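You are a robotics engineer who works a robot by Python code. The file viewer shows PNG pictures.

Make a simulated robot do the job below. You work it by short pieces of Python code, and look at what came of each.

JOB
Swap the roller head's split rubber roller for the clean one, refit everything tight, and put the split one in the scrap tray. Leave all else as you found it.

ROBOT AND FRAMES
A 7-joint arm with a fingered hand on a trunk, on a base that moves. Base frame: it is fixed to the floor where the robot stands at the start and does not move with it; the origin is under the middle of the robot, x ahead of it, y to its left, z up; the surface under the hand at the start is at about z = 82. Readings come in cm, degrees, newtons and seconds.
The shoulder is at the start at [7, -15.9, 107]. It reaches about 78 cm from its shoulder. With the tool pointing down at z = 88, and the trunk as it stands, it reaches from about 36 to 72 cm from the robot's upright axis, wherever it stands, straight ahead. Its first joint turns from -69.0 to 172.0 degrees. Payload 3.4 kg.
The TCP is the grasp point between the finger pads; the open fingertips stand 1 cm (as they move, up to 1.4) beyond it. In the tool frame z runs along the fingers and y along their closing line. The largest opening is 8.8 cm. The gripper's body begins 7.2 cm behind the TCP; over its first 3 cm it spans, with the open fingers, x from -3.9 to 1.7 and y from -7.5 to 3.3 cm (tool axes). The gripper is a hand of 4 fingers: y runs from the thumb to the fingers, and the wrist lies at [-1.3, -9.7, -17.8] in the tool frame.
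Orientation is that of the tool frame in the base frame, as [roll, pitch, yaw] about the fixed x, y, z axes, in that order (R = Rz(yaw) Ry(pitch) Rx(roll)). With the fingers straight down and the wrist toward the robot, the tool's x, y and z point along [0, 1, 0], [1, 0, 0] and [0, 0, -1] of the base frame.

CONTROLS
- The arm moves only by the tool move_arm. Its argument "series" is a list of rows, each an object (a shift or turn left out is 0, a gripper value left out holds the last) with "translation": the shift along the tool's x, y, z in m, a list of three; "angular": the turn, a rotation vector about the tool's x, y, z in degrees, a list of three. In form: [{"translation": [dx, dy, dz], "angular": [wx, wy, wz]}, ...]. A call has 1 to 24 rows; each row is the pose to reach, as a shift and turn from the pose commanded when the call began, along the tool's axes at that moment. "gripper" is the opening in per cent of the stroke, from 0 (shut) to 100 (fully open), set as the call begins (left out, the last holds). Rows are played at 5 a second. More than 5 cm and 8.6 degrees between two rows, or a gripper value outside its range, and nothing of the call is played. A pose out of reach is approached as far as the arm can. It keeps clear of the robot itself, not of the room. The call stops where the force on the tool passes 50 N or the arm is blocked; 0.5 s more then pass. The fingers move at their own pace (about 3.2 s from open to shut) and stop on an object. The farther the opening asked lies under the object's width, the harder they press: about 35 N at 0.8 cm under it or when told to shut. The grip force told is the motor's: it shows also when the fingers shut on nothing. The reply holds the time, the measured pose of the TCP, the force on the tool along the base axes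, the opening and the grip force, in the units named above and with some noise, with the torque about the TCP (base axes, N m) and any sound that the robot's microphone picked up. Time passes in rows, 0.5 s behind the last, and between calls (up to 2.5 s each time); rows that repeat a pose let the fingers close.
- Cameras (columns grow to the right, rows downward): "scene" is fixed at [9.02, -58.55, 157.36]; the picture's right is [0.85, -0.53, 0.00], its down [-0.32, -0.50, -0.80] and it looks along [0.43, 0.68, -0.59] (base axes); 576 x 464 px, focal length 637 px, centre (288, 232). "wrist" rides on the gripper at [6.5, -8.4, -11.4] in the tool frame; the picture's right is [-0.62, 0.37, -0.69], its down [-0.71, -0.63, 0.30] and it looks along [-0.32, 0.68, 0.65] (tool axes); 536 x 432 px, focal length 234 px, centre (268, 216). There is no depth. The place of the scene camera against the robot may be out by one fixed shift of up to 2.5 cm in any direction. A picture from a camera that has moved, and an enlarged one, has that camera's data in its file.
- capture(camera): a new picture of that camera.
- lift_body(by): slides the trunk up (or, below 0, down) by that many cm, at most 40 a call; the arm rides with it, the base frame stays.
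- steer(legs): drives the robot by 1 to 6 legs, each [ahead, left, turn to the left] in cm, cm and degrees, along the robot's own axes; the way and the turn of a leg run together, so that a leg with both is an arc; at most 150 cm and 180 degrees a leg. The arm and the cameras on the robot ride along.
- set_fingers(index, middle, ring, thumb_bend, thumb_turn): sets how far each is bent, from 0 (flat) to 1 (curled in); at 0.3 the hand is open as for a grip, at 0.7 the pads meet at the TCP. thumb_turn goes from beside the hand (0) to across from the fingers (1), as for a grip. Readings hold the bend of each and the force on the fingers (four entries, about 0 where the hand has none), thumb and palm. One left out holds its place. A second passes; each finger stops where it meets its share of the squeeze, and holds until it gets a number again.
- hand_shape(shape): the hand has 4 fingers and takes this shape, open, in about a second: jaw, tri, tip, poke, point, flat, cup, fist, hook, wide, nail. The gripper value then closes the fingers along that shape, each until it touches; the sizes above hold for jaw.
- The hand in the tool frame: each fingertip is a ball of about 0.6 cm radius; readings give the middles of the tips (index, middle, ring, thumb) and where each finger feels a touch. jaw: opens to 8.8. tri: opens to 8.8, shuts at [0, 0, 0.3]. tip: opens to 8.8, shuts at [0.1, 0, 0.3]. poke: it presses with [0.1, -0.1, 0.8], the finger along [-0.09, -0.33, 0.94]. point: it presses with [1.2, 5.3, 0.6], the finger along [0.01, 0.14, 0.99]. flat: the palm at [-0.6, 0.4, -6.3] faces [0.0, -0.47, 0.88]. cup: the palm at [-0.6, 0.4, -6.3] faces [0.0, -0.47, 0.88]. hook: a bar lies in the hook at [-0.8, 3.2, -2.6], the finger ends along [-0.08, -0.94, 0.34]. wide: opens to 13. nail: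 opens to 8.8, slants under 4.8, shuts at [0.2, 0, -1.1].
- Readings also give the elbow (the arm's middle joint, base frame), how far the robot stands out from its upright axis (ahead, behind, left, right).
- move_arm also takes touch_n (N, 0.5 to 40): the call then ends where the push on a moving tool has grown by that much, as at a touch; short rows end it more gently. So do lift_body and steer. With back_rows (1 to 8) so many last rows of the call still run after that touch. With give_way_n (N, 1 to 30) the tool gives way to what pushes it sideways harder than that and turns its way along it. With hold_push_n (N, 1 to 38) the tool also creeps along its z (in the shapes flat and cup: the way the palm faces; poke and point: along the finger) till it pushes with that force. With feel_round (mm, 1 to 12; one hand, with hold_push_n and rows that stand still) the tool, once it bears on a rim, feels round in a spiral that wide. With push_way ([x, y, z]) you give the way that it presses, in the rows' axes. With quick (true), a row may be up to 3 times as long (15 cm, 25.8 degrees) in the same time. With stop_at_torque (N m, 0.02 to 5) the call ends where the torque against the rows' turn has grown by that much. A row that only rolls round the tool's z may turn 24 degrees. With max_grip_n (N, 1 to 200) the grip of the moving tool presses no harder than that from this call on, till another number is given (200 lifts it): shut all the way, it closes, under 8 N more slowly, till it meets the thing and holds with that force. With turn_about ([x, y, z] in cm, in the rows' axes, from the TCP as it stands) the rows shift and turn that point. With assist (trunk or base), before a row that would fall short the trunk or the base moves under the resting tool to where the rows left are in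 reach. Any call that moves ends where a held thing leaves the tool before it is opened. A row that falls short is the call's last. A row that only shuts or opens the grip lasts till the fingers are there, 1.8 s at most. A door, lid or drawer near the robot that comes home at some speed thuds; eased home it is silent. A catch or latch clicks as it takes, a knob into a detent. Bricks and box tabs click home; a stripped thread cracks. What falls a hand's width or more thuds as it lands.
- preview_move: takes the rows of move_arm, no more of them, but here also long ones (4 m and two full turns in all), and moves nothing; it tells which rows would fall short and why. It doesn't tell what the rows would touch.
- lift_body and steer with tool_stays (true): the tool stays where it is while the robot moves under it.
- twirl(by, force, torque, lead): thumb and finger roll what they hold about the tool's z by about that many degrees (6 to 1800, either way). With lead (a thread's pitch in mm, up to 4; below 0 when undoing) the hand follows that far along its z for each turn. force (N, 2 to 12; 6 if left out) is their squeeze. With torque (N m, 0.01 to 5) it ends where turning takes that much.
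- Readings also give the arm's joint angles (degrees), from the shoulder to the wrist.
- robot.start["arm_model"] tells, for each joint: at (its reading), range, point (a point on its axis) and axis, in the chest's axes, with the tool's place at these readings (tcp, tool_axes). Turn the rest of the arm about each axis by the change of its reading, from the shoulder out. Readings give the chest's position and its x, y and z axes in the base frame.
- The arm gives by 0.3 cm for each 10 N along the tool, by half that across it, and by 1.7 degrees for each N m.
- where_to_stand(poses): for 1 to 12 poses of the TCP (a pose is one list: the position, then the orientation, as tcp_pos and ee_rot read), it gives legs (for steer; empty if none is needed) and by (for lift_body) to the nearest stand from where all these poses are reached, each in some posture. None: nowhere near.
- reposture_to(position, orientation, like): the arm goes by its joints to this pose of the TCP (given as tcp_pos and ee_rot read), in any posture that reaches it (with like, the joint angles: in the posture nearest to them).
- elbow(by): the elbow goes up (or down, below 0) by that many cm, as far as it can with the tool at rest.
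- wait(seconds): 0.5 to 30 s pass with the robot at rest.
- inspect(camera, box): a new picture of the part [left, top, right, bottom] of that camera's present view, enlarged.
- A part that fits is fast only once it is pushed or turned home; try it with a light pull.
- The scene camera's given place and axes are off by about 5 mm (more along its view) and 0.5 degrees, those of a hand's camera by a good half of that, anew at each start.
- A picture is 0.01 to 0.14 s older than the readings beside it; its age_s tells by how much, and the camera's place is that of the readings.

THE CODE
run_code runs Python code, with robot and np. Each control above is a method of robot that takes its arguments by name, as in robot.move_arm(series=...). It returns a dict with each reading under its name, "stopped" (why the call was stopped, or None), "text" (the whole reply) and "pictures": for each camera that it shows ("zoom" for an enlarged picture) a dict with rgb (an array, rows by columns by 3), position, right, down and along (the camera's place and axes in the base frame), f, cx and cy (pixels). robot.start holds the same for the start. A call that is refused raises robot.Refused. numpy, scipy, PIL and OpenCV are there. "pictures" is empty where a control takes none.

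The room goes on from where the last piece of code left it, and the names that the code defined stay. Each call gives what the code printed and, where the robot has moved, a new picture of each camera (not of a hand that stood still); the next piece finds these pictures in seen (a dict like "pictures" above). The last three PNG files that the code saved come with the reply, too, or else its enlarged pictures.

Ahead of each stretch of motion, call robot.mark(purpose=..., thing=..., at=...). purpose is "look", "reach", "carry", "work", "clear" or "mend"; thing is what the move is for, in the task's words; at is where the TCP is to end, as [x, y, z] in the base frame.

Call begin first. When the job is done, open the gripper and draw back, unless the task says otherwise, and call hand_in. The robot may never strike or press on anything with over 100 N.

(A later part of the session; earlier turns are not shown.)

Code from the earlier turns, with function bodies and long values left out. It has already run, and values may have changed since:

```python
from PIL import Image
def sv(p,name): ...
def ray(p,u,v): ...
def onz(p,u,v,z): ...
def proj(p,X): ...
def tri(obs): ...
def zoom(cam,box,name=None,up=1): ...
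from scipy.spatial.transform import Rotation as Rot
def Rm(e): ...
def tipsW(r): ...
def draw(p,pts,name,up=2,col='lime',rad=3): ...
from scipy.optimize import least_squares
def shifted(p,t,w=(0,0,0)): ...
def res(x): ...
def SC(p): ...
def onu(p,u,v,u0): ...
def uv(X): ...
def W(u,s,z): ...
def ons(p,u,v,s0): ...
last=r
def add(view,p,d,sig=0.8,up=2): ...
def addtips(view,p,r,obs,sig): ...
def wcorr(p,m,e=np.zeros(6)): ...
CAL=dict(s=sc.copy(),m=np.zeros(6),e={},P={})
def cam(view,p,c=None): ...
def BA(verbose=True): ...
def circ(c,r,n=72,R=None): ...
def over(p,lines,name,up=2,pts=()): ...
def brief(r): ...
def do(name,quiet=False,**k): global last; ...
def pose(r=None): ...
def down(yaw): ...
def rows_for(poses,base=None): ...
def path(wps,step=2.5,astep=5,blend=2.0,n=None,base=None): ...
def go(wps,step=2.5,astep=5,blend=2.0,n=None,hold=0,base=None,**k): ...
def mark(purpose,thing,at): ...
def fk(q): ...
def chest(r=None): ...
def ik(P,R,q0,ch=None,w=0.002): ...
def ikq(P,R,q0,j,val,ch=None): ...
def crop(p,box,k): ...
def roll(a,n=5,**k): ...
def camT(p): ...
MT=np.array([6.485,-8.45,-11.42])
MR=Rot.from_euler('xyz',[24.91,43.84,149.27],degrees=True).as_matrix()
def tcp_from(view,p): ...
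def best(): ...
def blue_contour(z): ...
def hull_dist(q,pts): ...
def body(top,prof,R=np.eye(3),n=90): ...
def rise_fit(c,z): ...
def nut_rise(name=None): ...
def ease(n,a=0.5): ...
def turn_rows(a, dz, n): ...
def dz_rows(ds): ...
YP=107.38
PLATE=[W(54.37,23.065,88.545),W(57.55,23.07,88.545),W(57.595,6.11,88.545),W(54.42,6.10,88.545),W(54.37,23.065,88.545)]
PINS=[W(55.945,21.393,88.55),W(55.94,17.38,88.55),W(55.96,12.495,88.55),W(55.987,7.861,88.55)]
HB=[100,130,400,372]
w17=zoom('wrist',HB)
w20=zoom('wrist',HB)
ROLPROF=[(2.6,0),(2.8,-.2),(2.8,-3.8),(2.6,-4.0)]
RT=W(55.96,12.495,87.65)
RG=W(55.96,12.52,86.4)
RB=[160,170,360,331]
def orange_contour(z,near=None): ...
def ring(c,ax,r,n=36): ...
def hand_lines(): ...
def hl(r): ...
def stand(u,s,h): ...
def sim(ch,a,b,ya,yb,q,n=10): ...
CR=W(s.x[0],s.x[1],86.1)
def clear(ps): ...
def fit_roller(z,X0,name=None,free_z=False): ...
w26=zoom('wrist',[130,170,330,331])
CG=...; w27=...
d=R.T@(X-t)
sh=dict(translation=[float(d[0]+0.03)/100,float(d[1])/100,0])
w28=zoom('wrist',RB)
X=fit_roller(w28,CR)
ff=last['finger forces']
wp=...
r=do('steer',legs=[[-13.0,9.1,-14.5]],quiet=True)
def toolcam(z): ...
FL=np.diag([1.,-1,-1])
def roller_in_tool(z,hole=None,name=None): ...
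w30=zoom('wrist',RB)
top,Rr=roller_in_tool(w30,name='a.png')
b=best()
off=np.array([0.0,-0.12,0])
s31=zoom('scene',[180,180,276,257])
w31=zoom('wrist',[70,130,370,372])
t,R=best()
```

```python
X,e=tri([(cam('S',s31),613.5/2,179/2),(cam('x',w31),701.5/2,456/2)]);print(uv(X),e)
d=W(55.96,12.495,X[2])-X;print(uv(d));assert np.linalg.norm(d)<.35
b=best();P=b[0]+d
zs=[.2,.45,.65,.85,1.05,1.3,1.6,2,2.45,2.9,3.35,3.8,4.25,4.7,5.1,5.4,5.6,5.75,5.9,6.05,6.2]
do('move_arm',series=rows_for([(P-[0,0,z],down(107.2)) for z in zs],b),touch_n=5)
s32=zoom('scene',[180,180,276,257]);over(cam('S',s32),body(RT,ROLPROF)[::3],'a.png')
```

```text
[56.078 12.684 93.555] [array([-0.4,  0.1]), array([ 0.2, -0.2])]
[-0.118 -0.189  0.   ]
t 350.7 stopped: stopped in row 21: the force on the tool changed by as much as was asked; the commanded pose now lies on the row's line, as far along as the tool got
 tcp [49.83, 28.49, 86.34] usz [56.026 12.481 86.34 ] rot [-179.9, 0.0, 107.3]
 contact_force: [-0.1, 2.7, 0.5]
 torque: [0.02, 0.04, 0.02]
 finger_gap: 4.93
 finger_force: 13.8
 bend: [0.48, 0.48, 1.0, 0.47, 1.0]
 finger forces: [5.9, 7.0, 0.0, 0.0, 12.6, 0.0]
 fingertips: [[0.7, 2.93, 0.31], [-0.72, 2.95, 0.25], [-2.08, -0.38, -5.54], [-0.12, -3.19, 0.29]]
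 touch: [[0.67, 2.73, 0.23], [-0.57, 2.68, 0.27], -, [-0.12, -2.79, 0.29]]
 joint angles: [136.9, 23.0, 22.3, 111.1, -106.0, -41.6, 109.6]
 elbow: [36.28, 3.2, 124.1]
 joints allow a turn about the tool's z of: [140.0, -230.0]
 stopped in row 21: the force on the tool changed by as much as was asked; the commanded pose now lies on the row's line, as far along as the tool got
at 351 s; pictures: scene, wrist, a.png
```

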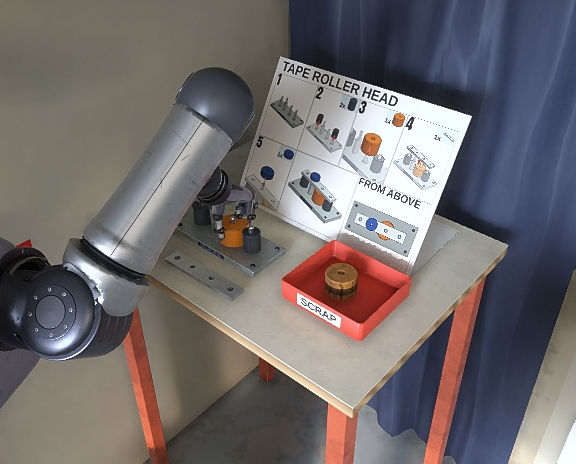

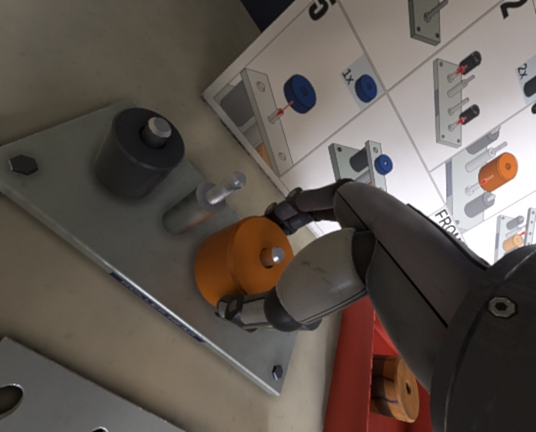

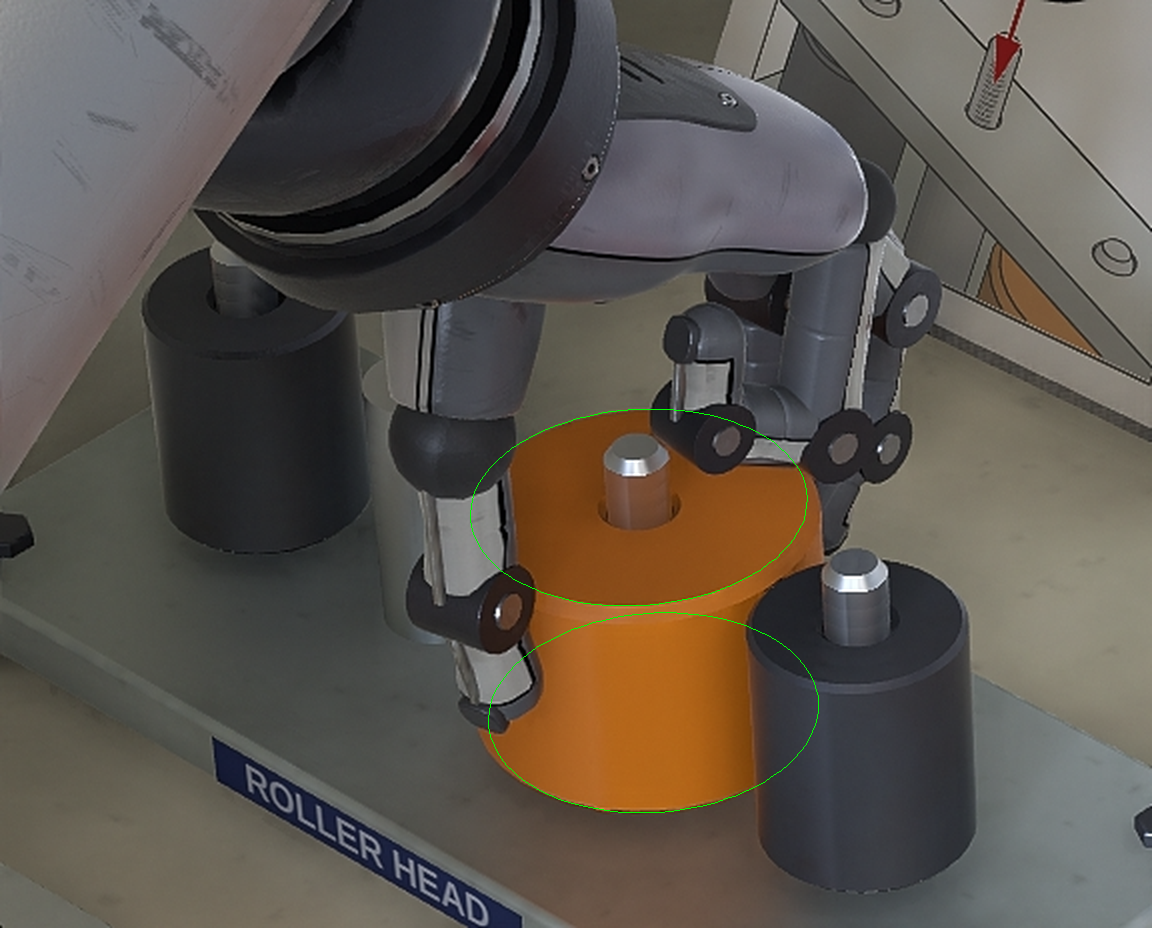

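```python
s33=zoom('scene',[158,235,254,312],'a.png',2)
Image.fromarray(w20['rgb']).resize((1072,864),Image.LANCZOS).save('b.png')
```

```text
at 351 s; pictures: a.png, b.png
```

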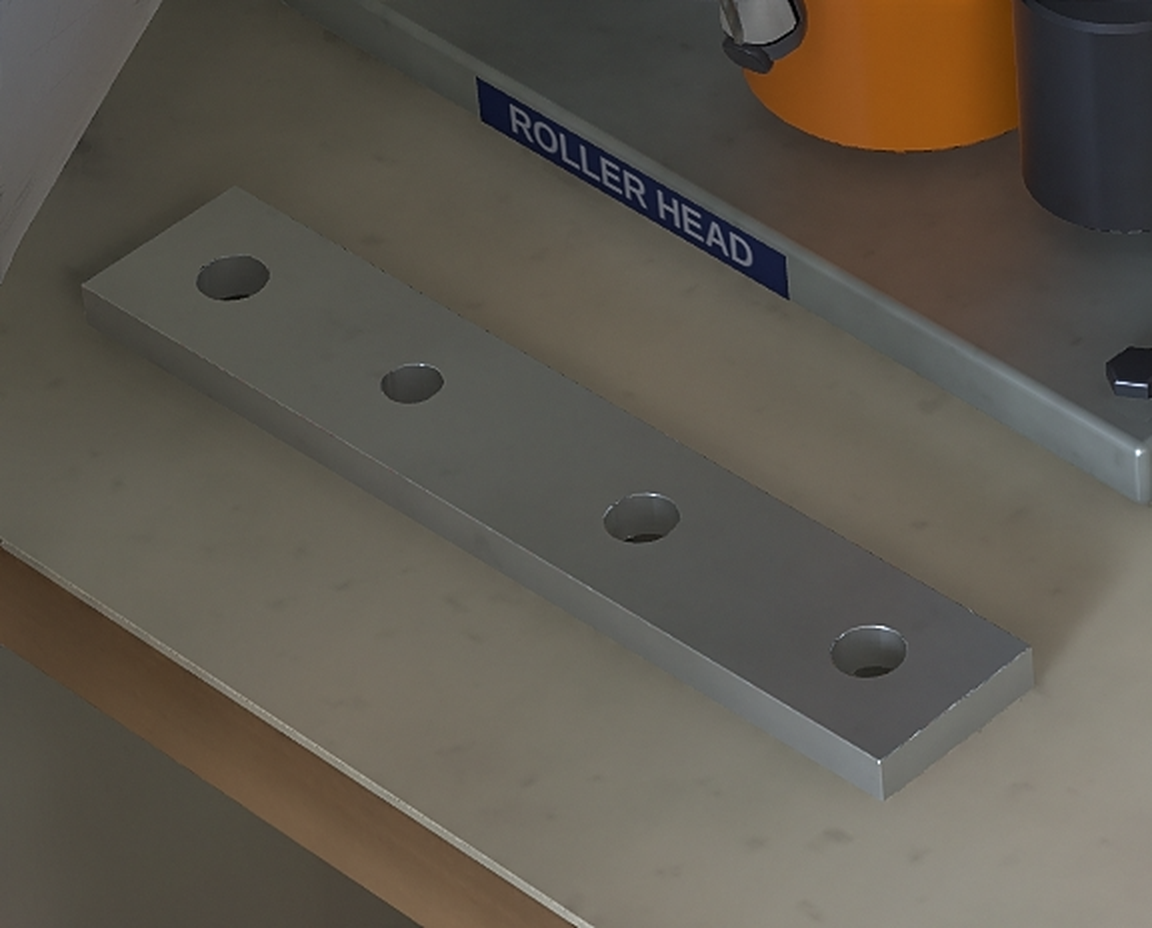

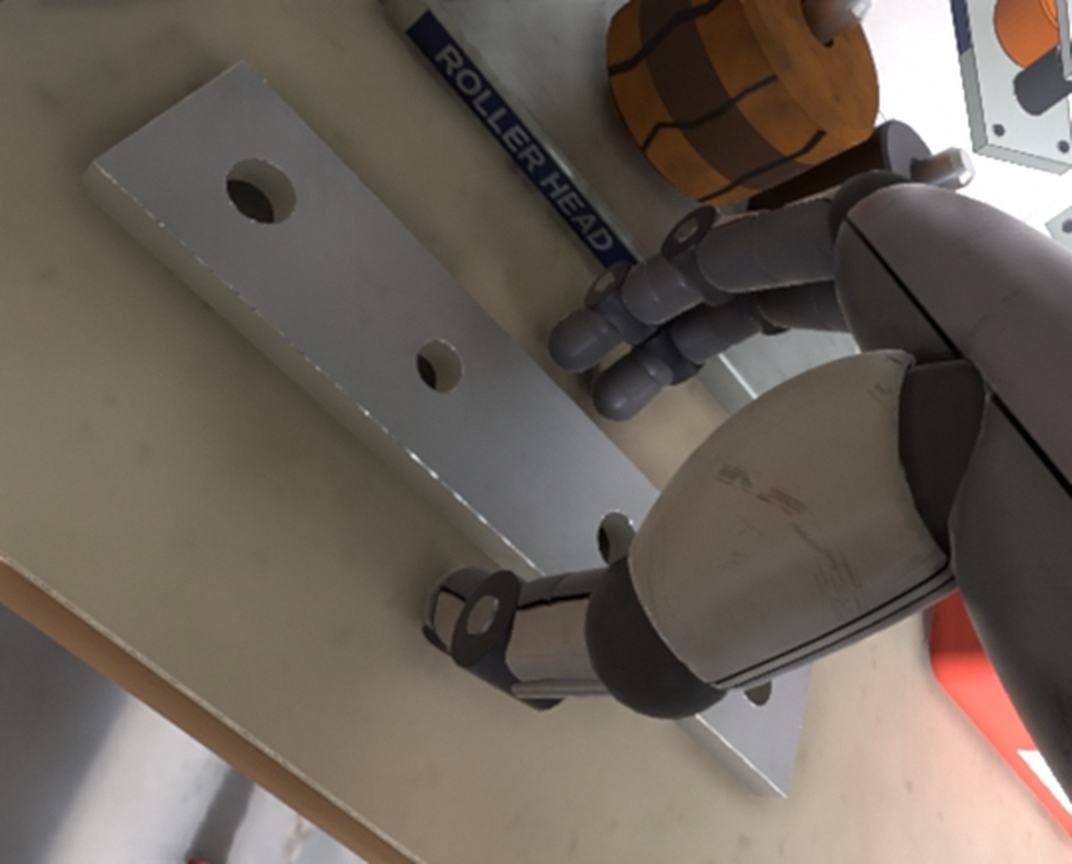

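```python
PCEN=W(55.962,14.615,88.55);RP0=Rot.from_euler('z',17.38,degrees=True).as_matrix()
PM=dict(hL=[0,6.775,0],hS=[0,2.765,0],hM=[0,-2.12,0],hR=[0,-6.755,0],A=[-1.59,8.48,0],B=[1.59,8.48,0],C=[1.59,-8.48,0],D=[-1.59,-8.48,0])
PM={k:np.array(v,float) for k,v in PM.items()}
def plate_fit(views,X0,R0=RP0,prior=5):
    Rf=lambda x:R0@Rot.from_rotvec(np.radians(x[3:])).as_matrix()
    def f(x): return np.r_[np.concatenate([proj(c,X0+x[:3]+Rf(x)@PM[k])-np.array(q)/2 for c,d in views for k,q in d.items()]),x[3:]/prior]
    s=least_squares(f,np.zeros(6));print('res',np.round(s.fun,1),'sd',np.sqrt(np.diag(np.linalg.inv(s.jac.T@s.jac)))*.5);return X0+s.x[:3],Rf(s.x),s.x[3:]
vs=(cam('S',s33),dict(hL=(233,277.5),hS=(412,383),hM=(642,517.5),hR=(868.5,651),A=(82,285),B=(236,186),C=(1031,646),D=(881,760)))
vw=(cam('x',w20),dict(hL=(261.5,191),hS=(440,366),A=(96,161),B=(243,60),D=(787,797)))
for v in([vs,vw],[vs],[vw]):
    X,Rp,a=plate_fit(v,W(45.9,10.5,82.85));print(uv(X),a)
X,Rp,a=plate_fit([vs,vw],W(45.9,10.5,82.85));PX=X.copy();PY=107.38+a[2]
b=best()
mark('clear','clean rubber roller',b[0]+[0,0,4.5])
do('move_arm',series=[{},{}]+dz_rows([-.5,-1.6,-3,-4.2]),gripper=82,quiet=True);print(last['stopped'],last['finger_gap'])
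PG=np.array([PX[0],PX[1],83.0])
mark('reach','top plate of the roller head',PG)
b=best()
go([(W(53,12,91.3),down(PY)),(PG+[0,0,7.5],down(PY)),(PG+[0,0,.5],down(PY))],step=2.2,base=b,blend=3,gripper=52)
def plate_lines(X,R): return [np.array([X+R@PM[k] for k in 'ABCDA'])]+[circ(X+R@PM[k],r,36,R) for k,r in dict(hL=.53,hS=.44,hM=.53,hR=.53).items()]
w34=zoom('wrist',HB);over(cam('x',w34),plate_lines(PX,Rp),'a.png',pts=tipsW(last));print(uv(best()[0]))
```

```text
res [ 1.  -0.5  1.6 -0.2  0.7 -0.1  0.6 -0.2  0.1 -1.8  0.6 -0.9  0.6 -0.2
 -0.8 -0.5 -0.5  0.9 -0.6  1.  -2.4  0.5 -0.6  0.5 -0.8  1.   0.   0.2
  0.2] sd [0.006 0.008 0.009 0.059 0.293 0.048]
[45.932 10.436 82.857] [0.007 0.792 1.071]
res [ 0.2  0.4  1.   0.5  0.3  0.4  0.3  0.  -0.4 -0.5 -0.6 -0.3 -0.  -0.4
 -0.8 -0.1  0.   0.1  0.3] sd [0.113 0.283 0.257 0.223 0.349 0.17 ]
[46.098 10.67  82.596] [0.158 0.385 1.324]
res [ 0.5  0.2  0.  -0.1 -0.7 -0.3  0.4  0.4 -0.  -0.1 -0.   0.2  0.2] sd [0.017 0.011 0.023 0.259 0.715 0.155]
[45.992 10.435 82.844] [-0.212  1.042  0.973]
res [ 1.  -0.5  1.6 -0.2  0.7 -0.1  0.6 -0.2  0.1 -1.8  0.6 -0.9  0.6 -0.2
 -0.8 -0.5 -0.5  0.9 -0.6  1.  -2.4  0.5 -0.6  0.5 -0.8  1.   0.   0.2
  0.2] sd [0.006 0.008 0.009 0.059 0.293 0.048]
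None 7.21
t 356.8 stopped: None
 tcp [40.85, 23.63, 83.48] usz [46.011 10.494 83.48 ] rot [180.0, 0.4, 108.3]
 contact_force: [-0.5, 1.3, -0.2]
 torque: [-0.02, 0.03, 0.01]
 finger_gap: 4.5
 finger_force: 0.0
 bend: [0.49, 0.5, 0.95, 0.5, 1.0]
 finger forces: [0.0, 0.0, 0.1, 0.0, 0.0, 0.1]
 fingertips: [[0.75, 2.92, 0.28], [-0.8, 2.86, 0.33], [-2.19, -0.58, -4.64], [0.02, -2.87, 0.25]]
 joint angles: [139.4, 23.1, 22.2, 133.2, -123.1, -50.3, 134.1]
 elbow: [35.8, 2.89, 125.24]
 joints allow a turn about the tool's z of: [160.0, -210.0]
[46.028 10.483 83.468]
at 357 s; pictures: scene, wrist, a.png
```

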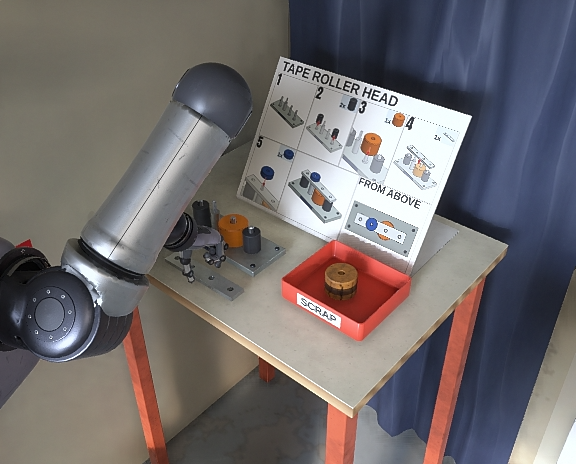

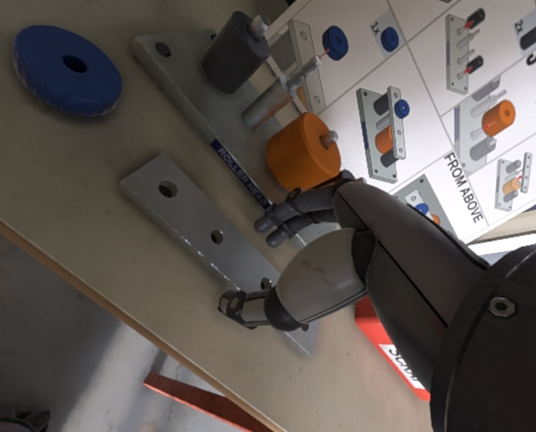

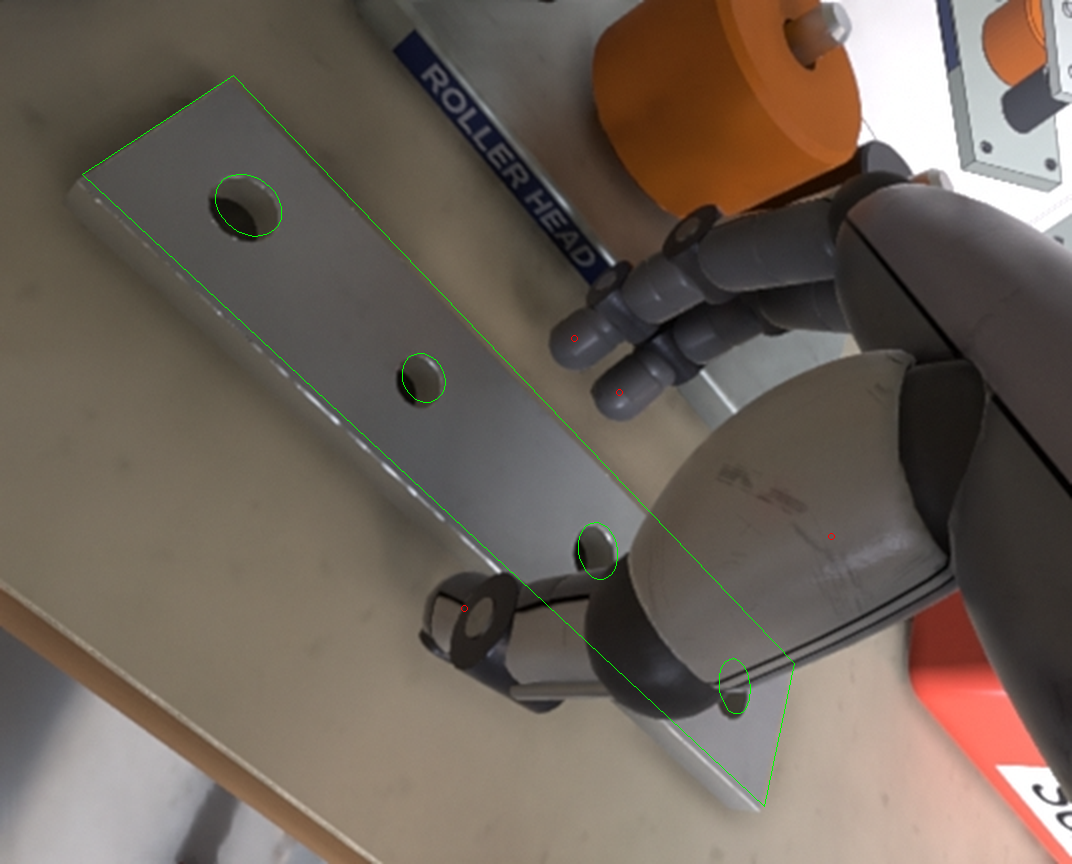

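```python
do('move_arm',series=[dict(translation=[0,-.0008,.0025],angular=[0,.15,0]),dict(translation=[0,-.0015,.0048],angular=[0,.3,0])],quiet=True);print(uv(pose()[0]),last['ee_rot'],last['contact_force'],last['finger forces'])
do('move_arm',series=[{}]*3,hold_push_n=4)
do('move_arm',series=[{}]*3,gripper=0,max_grip_n=15,hold_push_n=4)
w35=zoom('wrist',HB);over(cam('x',w17)|{'rgb':w35['rgb']},[np.array(PLATE)],'a.png',up=1)
s35=zoom('scene',[158,225,254,302],'b.png',2)
```

```text
[45.98  10.461 83.15 ] [179.5, -0.1, 108.3] [-0.2, 0.2, 0.7] [0.1, 0.0, 0.0, 0.0, 0.0, 0.0]
t 358.6 stopped: None
 tcp [40.8, 23.62, 83.11] usz [45.96  10.499 83.11 ] rot [179.6, -0.2, 108.3]
 contact_force: [0.6, -1.1, 4.9]
 mean force: [0.31, -0.34, 3.15]
 torque: [-0.04, 0.12, 0.0]
 finger_gap: 4.5
 finger_force: 0.0
 bend: [0.49, 0.5, 0.95, 0.5, 1.0]
 finger forces: [0.0, 0.4, 0.1, 0.0, 4.3, 0.0]
 fingertips: [[0.75, 2.92, 0.28], [-0.8, 2.86, 0.33], [-2.19, -0.58, -4.64], [0.02, -2.87, 0.25]]
 touch: [-, [-1.08, 2.77, 1.0], -, [0.33, -3.31, 0.9]]
 joint angles: [138.0, 23.2, 22.3, 133.4, -125.2, -51.0, 135.9]
 elbow: [36.34, 3.18, 124.71]
 joints allow a turn about the tool's z of: [170.0, -210.0]
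t 361.0 stopped: None
 tcp [40.86, 23.57, 83.11] usz [46.003 10.433 83.11 ] rot [179.8, -0.1, 108.2]
 contact_force: [1.2, 0.6, 3.9]
 mean force: [0.59, 0.06, 4.12]
 torque: [0.0, 0.02, -0.01]
 finger_gap: 2.37
 finger_force: 14.9
 bend: [0.63, 0.64, 0.99, 0.55, 1.0]
 finger forces: [7.7, 7.9, 0.1, 0.0, 17.7, 0.0]
 fingertips: [[0.73, 1.29, 0.29], [-0.68, 1.26, 0.34], [-2.12, -0.59, -5.24], [-0.05, -2.59, 0.22]]
 touch: [[0.69, 1.0, 0.38], [-0.7, 1.02, 0.22], -, [0.14, -2.3, 0.26]]
 joint angles: [138.1, 23.4, 22.2, 133.4, -125.3, -50.9, 135.9]
 elbow: [36.56, 2.74, 124.79]
 joints allow a turn about the tool's z of: [170.0, -210.0]
at 361 s; pictures: scene, wrist, a.png, b.png
```

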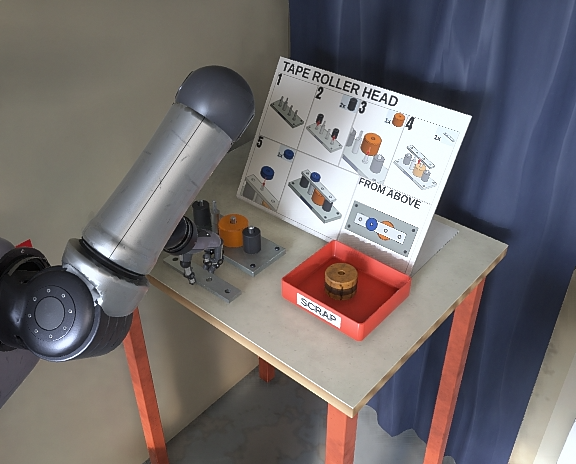

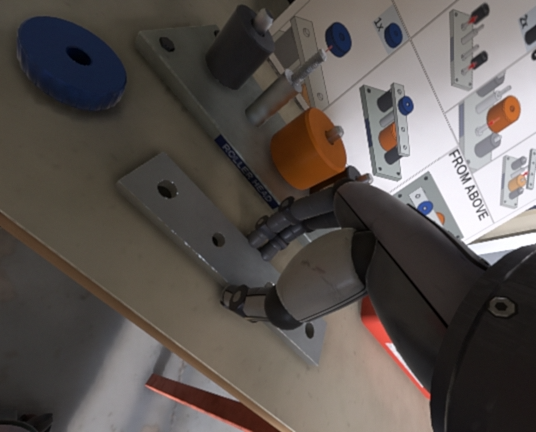

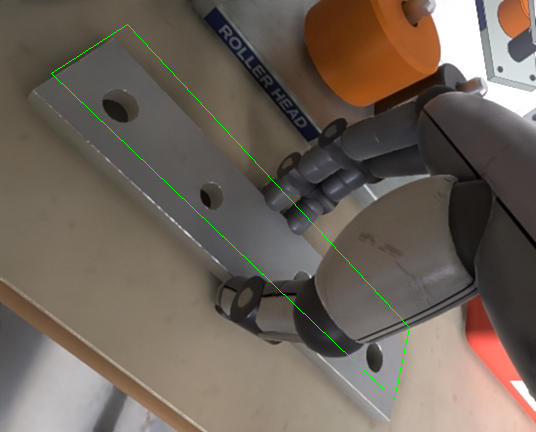

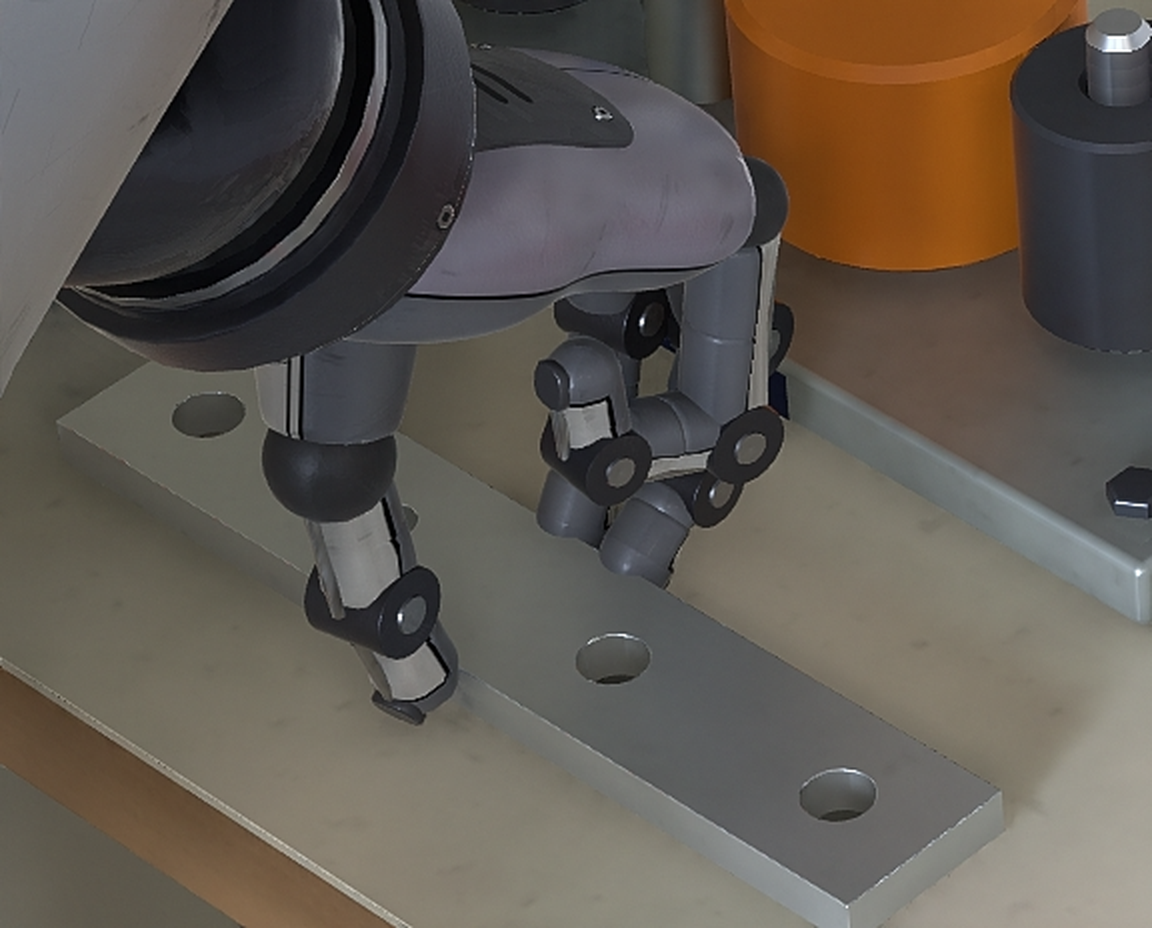

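```python
mark('carry','top plate of the roller head',W(56.6,14.6,88.8))
do('move_arm',series=dz_rows([-.2,-.55,-1.0,-1.5]))
w36=zoom('wrist',HB,'a.png',2)
s36=zoom('scene',[158,225,254,302],'b.png',2)
```

```text
t 362.3 stopped: None
 tcp [40.76, 23.76, 84.25] usz [45.963 10.644 84.25 ] rot [179.8, -0.1, 108.3]
 contact_force: [-0.6, -0.3, -1.0]
 torque: [-0.01, -0.02, 0.0]
 finger_gap: 2.32
 finger_force: 14.8
 bend: [0.64, 0.64, 1.0, 0.55, 1.0]
 finger forces: [7.0, 7.2, 0.1, 0.0, 14.2, 0.0]
 fingertips: [[0.73, 1.29, 0.29], [-0.68, 1.26, 0.34], [-2.14, -0.49, -5.49], [-0.05, -2.59, 0.22]]
 touch: [[0.71, 1.01, 0.37], [-0.63, 1.01, 0.3], -, [0.02, -2.25, 0.17]]
 joint angles: [141.1, 23.6, 22.4, 134.1, -122.1, -50.1, 133.4]
 elbow: [35.78, 2.17, 125.87]
 joints allow a turn about the tool's z of: [160.0, -210.0]
at 362 s; pictures: scene, wrist, a.png, b.png
```

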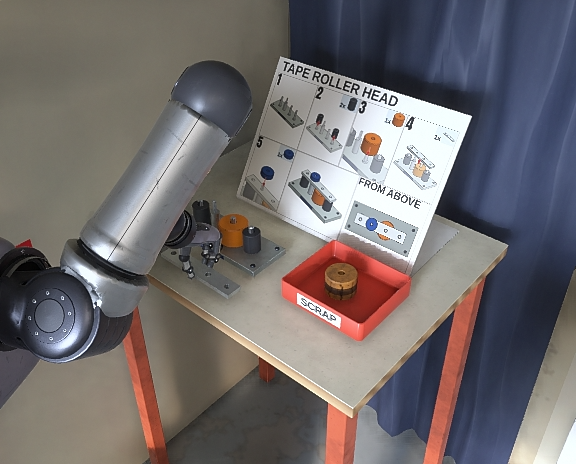

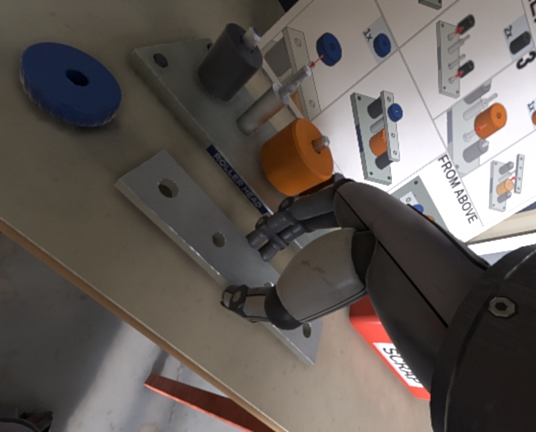

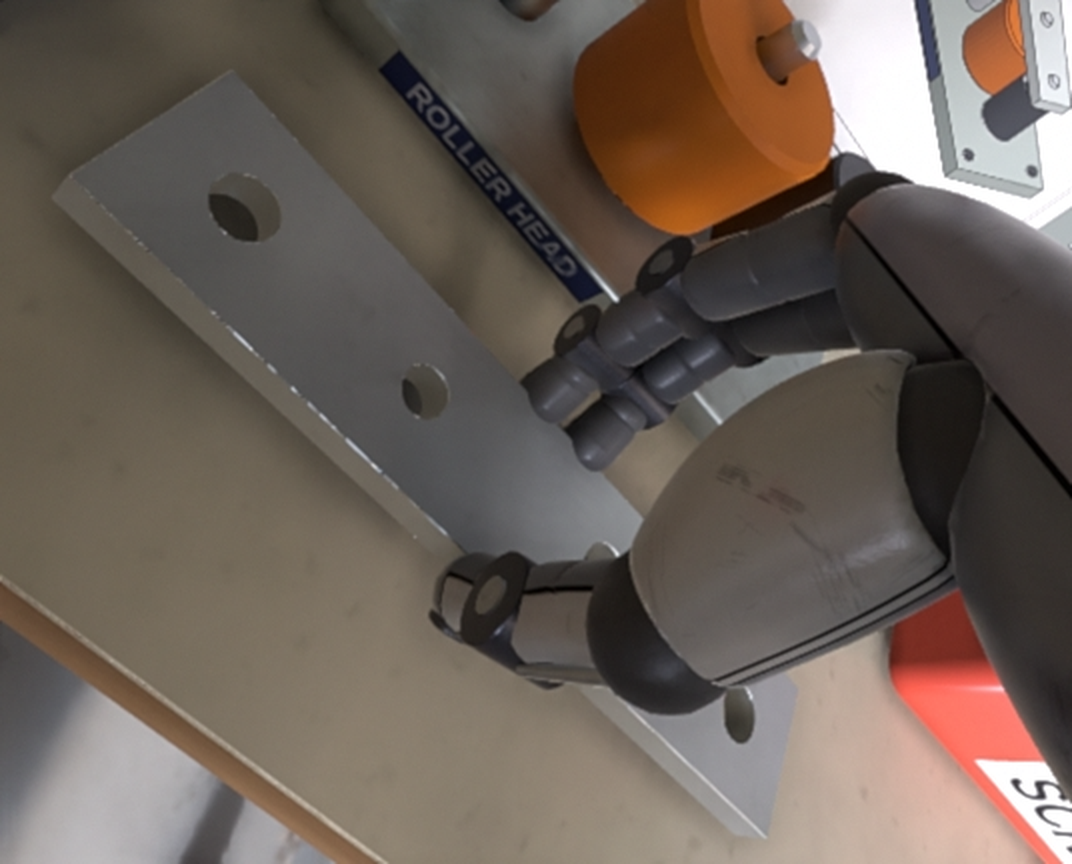

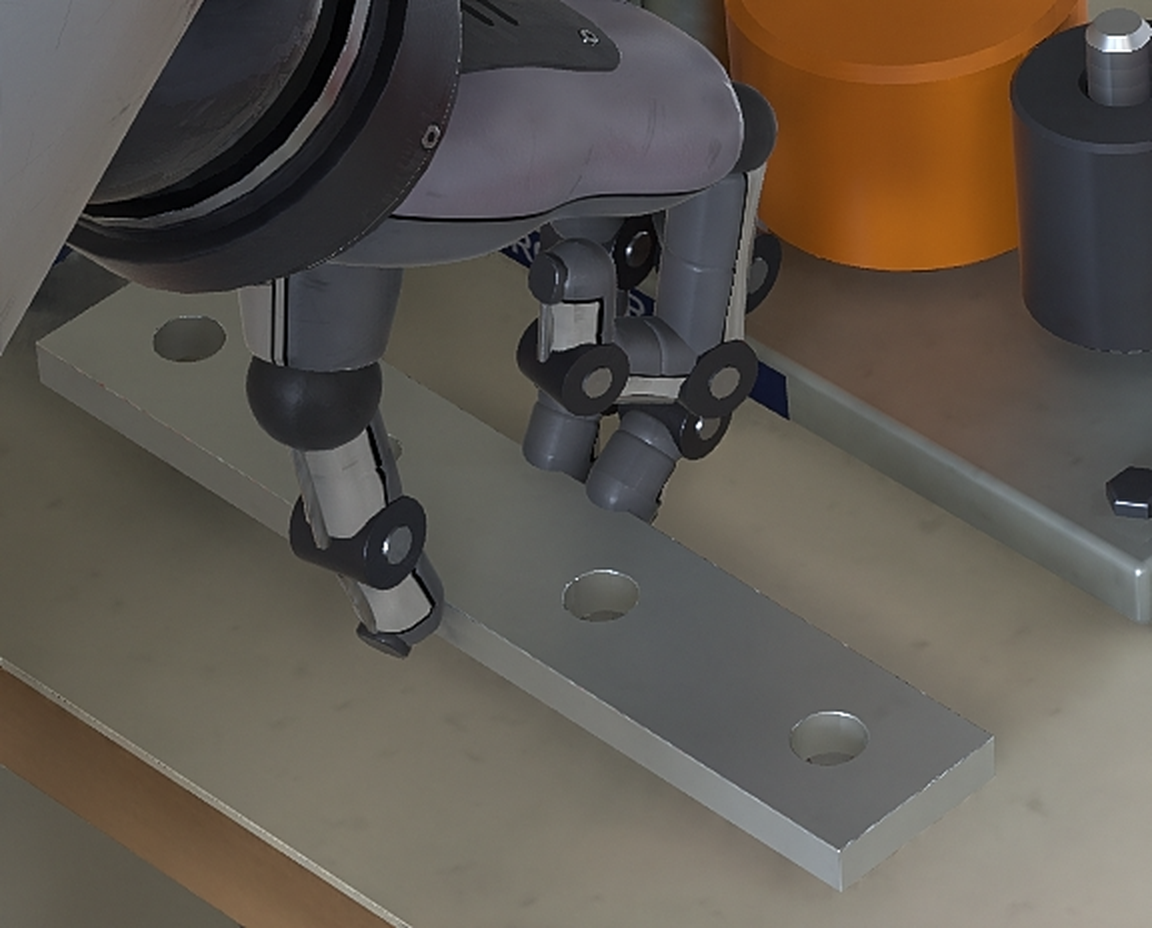

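```python
vs=(cam('S',s36),dict(hL=(189,338.5),hM=(601,595.5),hR=(829,738),A=(37,346),C=(993,736),D=(840,850)))
vw=(cam('x',w36),dict(hL=(244.5,207),hS=(425.5,391),hR=(739,714),A=(70,175),B=(230,70),C=(798,688),D=(766,838)))
for v in([vs],[vw],[vs,vw]):
    X,Rp,a=plate_fit(v,W(45.3,10.6,84));print(uv(X),a)
t,R=tcp_from('x',w36);pT=R.T@(X-t);RT_=R.T@Rp;print('plate in tool',pT,Rot.from_matrix(down(107.38)@RT_@RP0.T).as_rotvec()*57.3)
def tool_for_plate(z):
    Rt=RP0@RT_.T;return np.array([PCEN[0],PCEN[1],z])-Rt@pT,Rt
b=best();P,Rt=tool_for_plate(91.65);print(uv(P))
go([(b[0]+[0,0,9],Rt),(P+[0,0,1.6],Rt),(P,Rt)],step=1.7,base=b,blend=3)
w37=zoom('wrist',HB,'a.png',2)
s37=zoom('scene',[180,175,276,252]);over(cam('S',s37),[np.array([p-[0,0,1],p+[0,0,3.1]]) for p in PINS],'b.png')
```

```text
res [ 0.4  1.   0.4  0.5  0.3 -0.  -0.5 -1.1 -0.3 -0.8 -0.2  0.3  0.4 -0.
  0.3] sd [0.128 0.33  0.295 0.292 0.447 0.223]
[45.642 10.947 83.626] [ 2.236 -0.131  1.322]
res [ 0.5  0.4 -0.3  0.2 -0.3 -0.7 -0.7 -0.5  0.6  0.3  0.1  0.   0.2  0.2
  0.3  0.1  0.1] sd [0.013 0.01  0.021 0.175 0.462 0.117]
[45.196 10.49  84.079] [1.542 0.441 0.646]
res [-0.2  2.3 -0.5  1.3 -0.7  0.7 -1.6 -0.1 -0.6  0.3 -1.8  0.7  1.5  0.3
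  0.9 -0.1  0.8 -2.1  0.3 -0.4  1.1 -0.1  0.9 -1.5  1.4 -1.5  0.3  0.1
  0.2] sd [0.006 0.006 0.009 0.066 0.304 0.051]
[45.23  10.475 84.113] [1.643 0.474 0.945]
plate in tool [-0.058 -0.601  0.155] [ 1.125  1.167 -0.071]
[56.56  14.679 91.812]
t 366.4 stopped: None
 tcp [49.58, 30.66, 91.96] usz [56.429 14.628 91.96 ] rot [179.3, 1.4, 107.5]
 contact_force: [0.8, 0.2, -2.2]
 torque: [-0.03, -0.02, 0.02]
 finger_gap: 2.26
 finger_force: 14.8
 bend: [0.63, 0.64, 1.0, 0.55, 1.0]
 finger forces: [6.7, 8.5, 0.0, 0.1, 15.2, 0.1]
 fingertips: [[0.82, 1.34, 0.35], [-0.88, 1.34, 0.25], [-2.14, -0.49, -5.49], [-0.12, -2.61, 0.18]]
 touch: [[0.85, 0.98, 0.24], [-0.95, 1.05, 0.28], -, [-0.11, -2.22, 0.18]]
 joint angles: [142.4, 19.7, 25.3, 107.2, -92.1, -44.8, 97.8]
 elbow: [34.18, 3.58, 126.91]
 joints allow a turn about the tool's z of: [140.0, -180.0]
at 366 s; pictures: scene, wrist, a.png, b.png
```

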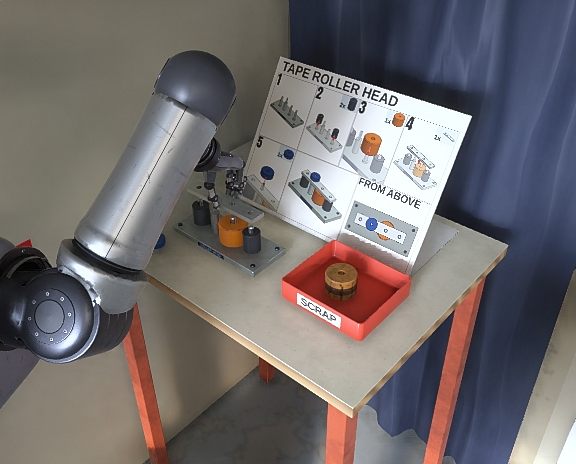

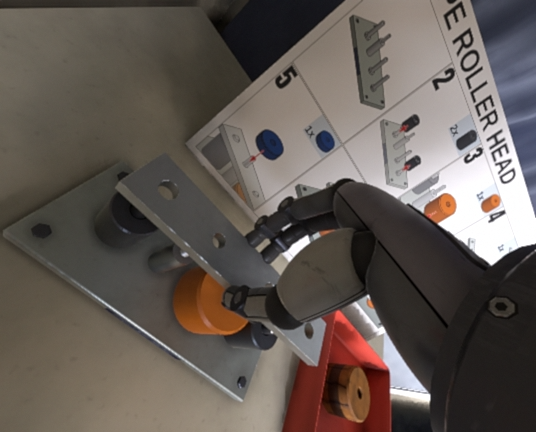

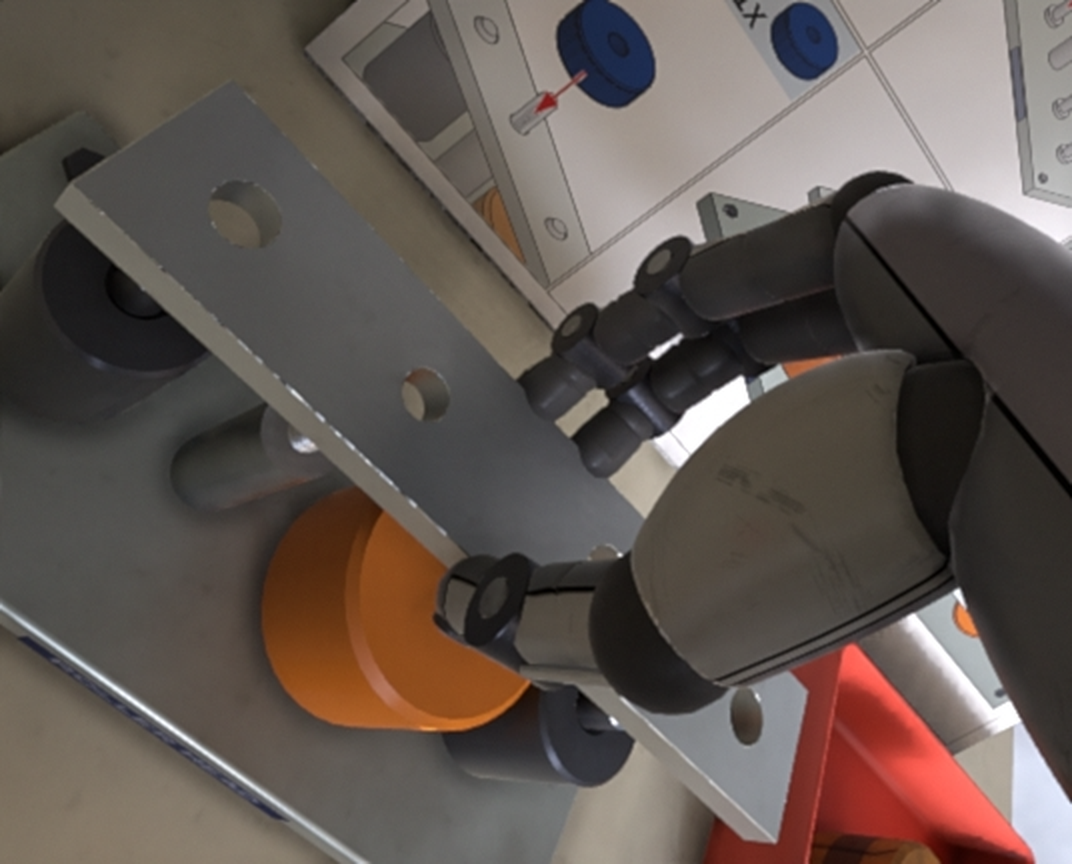

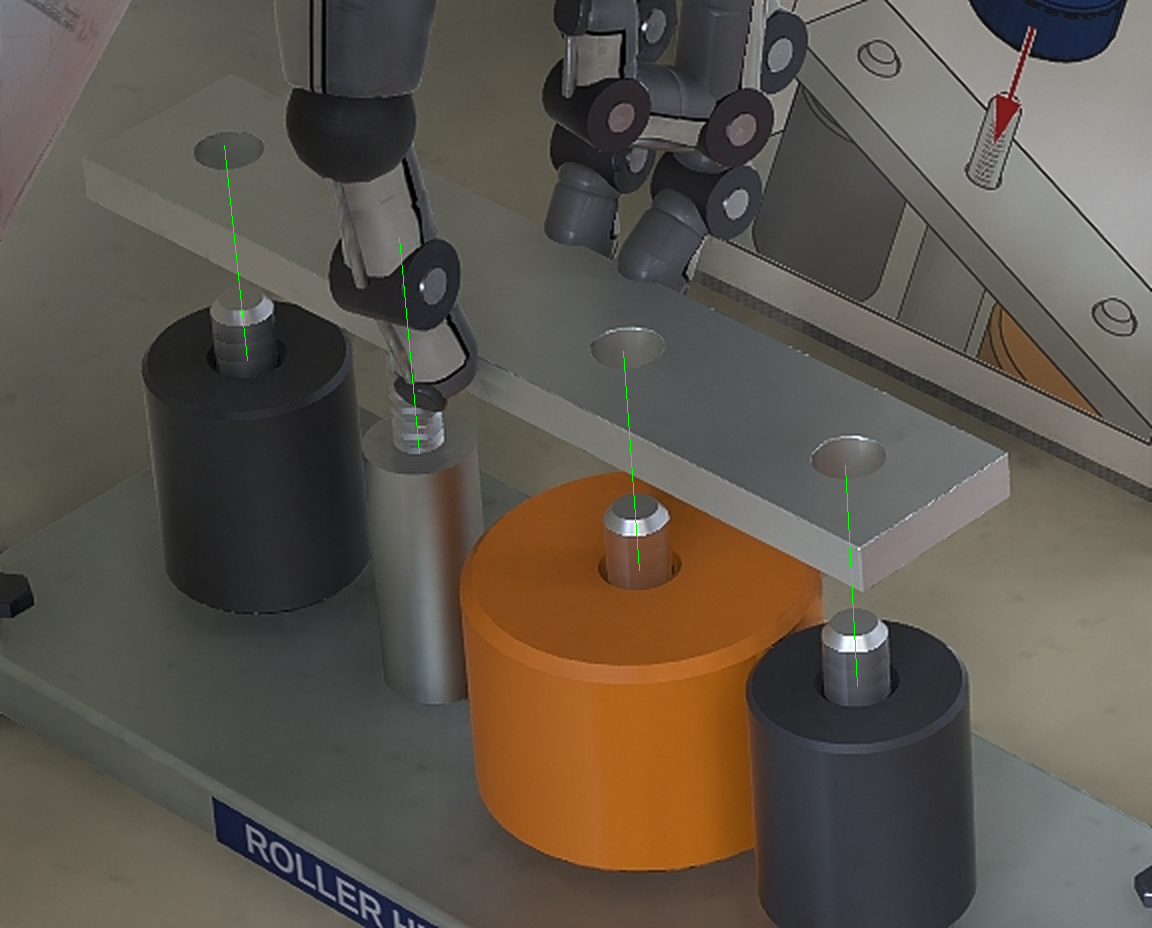

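```python
def refine(obs):
    """small pose error of the present wrist view from fixed points: [(picture,{name:(u,v) at 2x})]"""
    def f(e): return np.r_[np.concatenate([(proj(wcorr(p,CAL['m'],e),CAL['P'][k])-np.array(q)/2)/.6 for p,d in obs for k,q in d.items()]),e[:3]/.06,e[3:]/.08]
    s=least_squares(f,np.zeros(6));print('e',s.x,np.round(s.fun,1));return s.x
e=refine([(w37,dict(cardBL=(305,49),p5a=(486,30),p5b=(556,228))),(seen['wrist'],dict(boltFL=(82,459),boltFR=(485,764)))])
vs=(cam('S',s37),dict(hL=(229,150),hM=(628,346.5),hR=(848.5,456.5),A=(82,156),B=(232,73),C=(1008,453),D=(862,547)))
dw=dict(hL=(245.5,213.5),hS=(425.5,395),hR=(746,716),A=(72,181),B=(231,80),C=(808,690),D=(775,843))
for v in([(cam('x',w37),dw)],[vs,(cam('x',w37),dw)],[vs,(wcorr(w37,CAL['m'],e),dw)]):
    X,Rp,a=plate_fit(v,W(56,14.6,91.6));print(uv(X),a,'stud hole',uv(X+Rp@(PM['hS']-[0,0,.75])))
```

```text
e [-0.037 -0.031  0.054  0.001 -0.029  0.031] [ 0.4 -0.6  0.5 -1.  -0.3  0.3 -0.2  1.6 -0.2  0.  -0.6 -0.5  0.9  0.
 -0.4  0.4]
res [ 0.2  0.1 -0.  -0.5 -0.  -0.2 -0.4  0.3  0.3 -0.2 -0.4  0.6  0.4 -0.2
 -0.3  0.  -0.1] sd [0.014 0.009 0.021 0.18  0.465 0.116]
[55.988 14.47  91.667] [-1.685  0.084 -0.683] stud hole [56.011 17.211 90.836]
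res [ 0.7  0.1  0.4  0.7  0.6  0.5  0.2 -0.4 -0.   0.4  0.1 -0.1 -1.2  0.1
  0.4  0.1  1.1  0.2  0.5 -0.2 -1.4  0.4 -0.1 -1.5 -0.4  0.1  0.9 -0.4
 -0.2  0.  -0. ] sd [0.006 0.006 0.007 0.053 0.264 0.045]
[55.936 14.466 91.762] [-1.065  0.232 -0.209] stud hole [55.934 17.217 90.961]
res [ 0.7  0.   0.3  0.5  0.5  0.3  0.1 -0.5 -0.   0.3 -0.  -0.4 -1.4 -0.1
  0.5  0.4  0.9  0.3  0.1 -0.3 -1.   0.6  0.1 -1.  -0.8  0.2  0.4 -0.5
 -0.2  0.  -0. ] sd [0.006 0.006 0.007 0.053 0.264 0.045]
[55.912 14.443 91.791] [-1.108  0.197 -0.235] stud hole [55.912 17.193 90.988]
at 366 s; pictures: none, as the robot has not moved
```

```python
mark('work','top plate of the roller head',W(56.5,14.75,88.7))
b=best();t,R=b
pT=R.T@(X-t);RT_=R.T@Rp
ps=[tool_for_plate(z) for z in (91.6,91.42,91.25,91.1,90.95,90.75,90.5,90.2,89.9,89.7,89.55,89.42,89.3,89.15,89.0,88.85,88.7,88.58,88.48,88.38,88.28)]
do('move_arm',series=rows_for(ps,b),touch_n=4)
w38=zoom('wrist',HB);over(cam('x',w38),plate_lines(PCEN,RP0),'a.png')
s38=zoom('scene',[180,185,276,262]);over(cam('S',s38),plate_lines(PCEN,RP0)[:1],'b.png')
```

```text
t 371.4 stopped: stopped in row 21: the force on the tool changed by as much as was asked; the commanded pose now lies on the row's line, as far along as the tool got
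 tcp [49.65, 30.87, 88.68] usz [56.558 14.808 88.68 ] rot [179.1, 0.4, 107.9]
 contact_force: [0.1, -1.4, 1.0]
 torque: [-0.02, 0.04, 0.02]
 finger_gap: 2.26
 finger_force: 15.7
 bend: [0.63, 0.64, 1.0, 0.55, 1.0]
 finger forces: [6.5, 8.3, 0.0, 0.0, 14.7, 0.1]
 fingertips: [[0.66, 1.36, 0.3], [-0.68, 1.29, 0.25], [-2.14, -0.49, -5.49], [-0.06, -2.62, 0.26]]
 touch: [[0.67, 1.03, 0.24], [-0.7, 0.89, 0.33], -, [0.02, -2.31, 0.29]]
 joint angles: [138.1, 19.0, 24.0, 107.6, -99.5, -42.0, 105.2]
 elbow: [35.31, 4.96, 125.31]
 joints allow a turn about the tool's z of: [140.0, -40.0]
 stopped in row 21: the force on the tool changed by as much as was asked; the commanded pose now lies on the row's line, as far along as the tool got
at 371 s; pictures: scene, wrist, a.png, b.png
```

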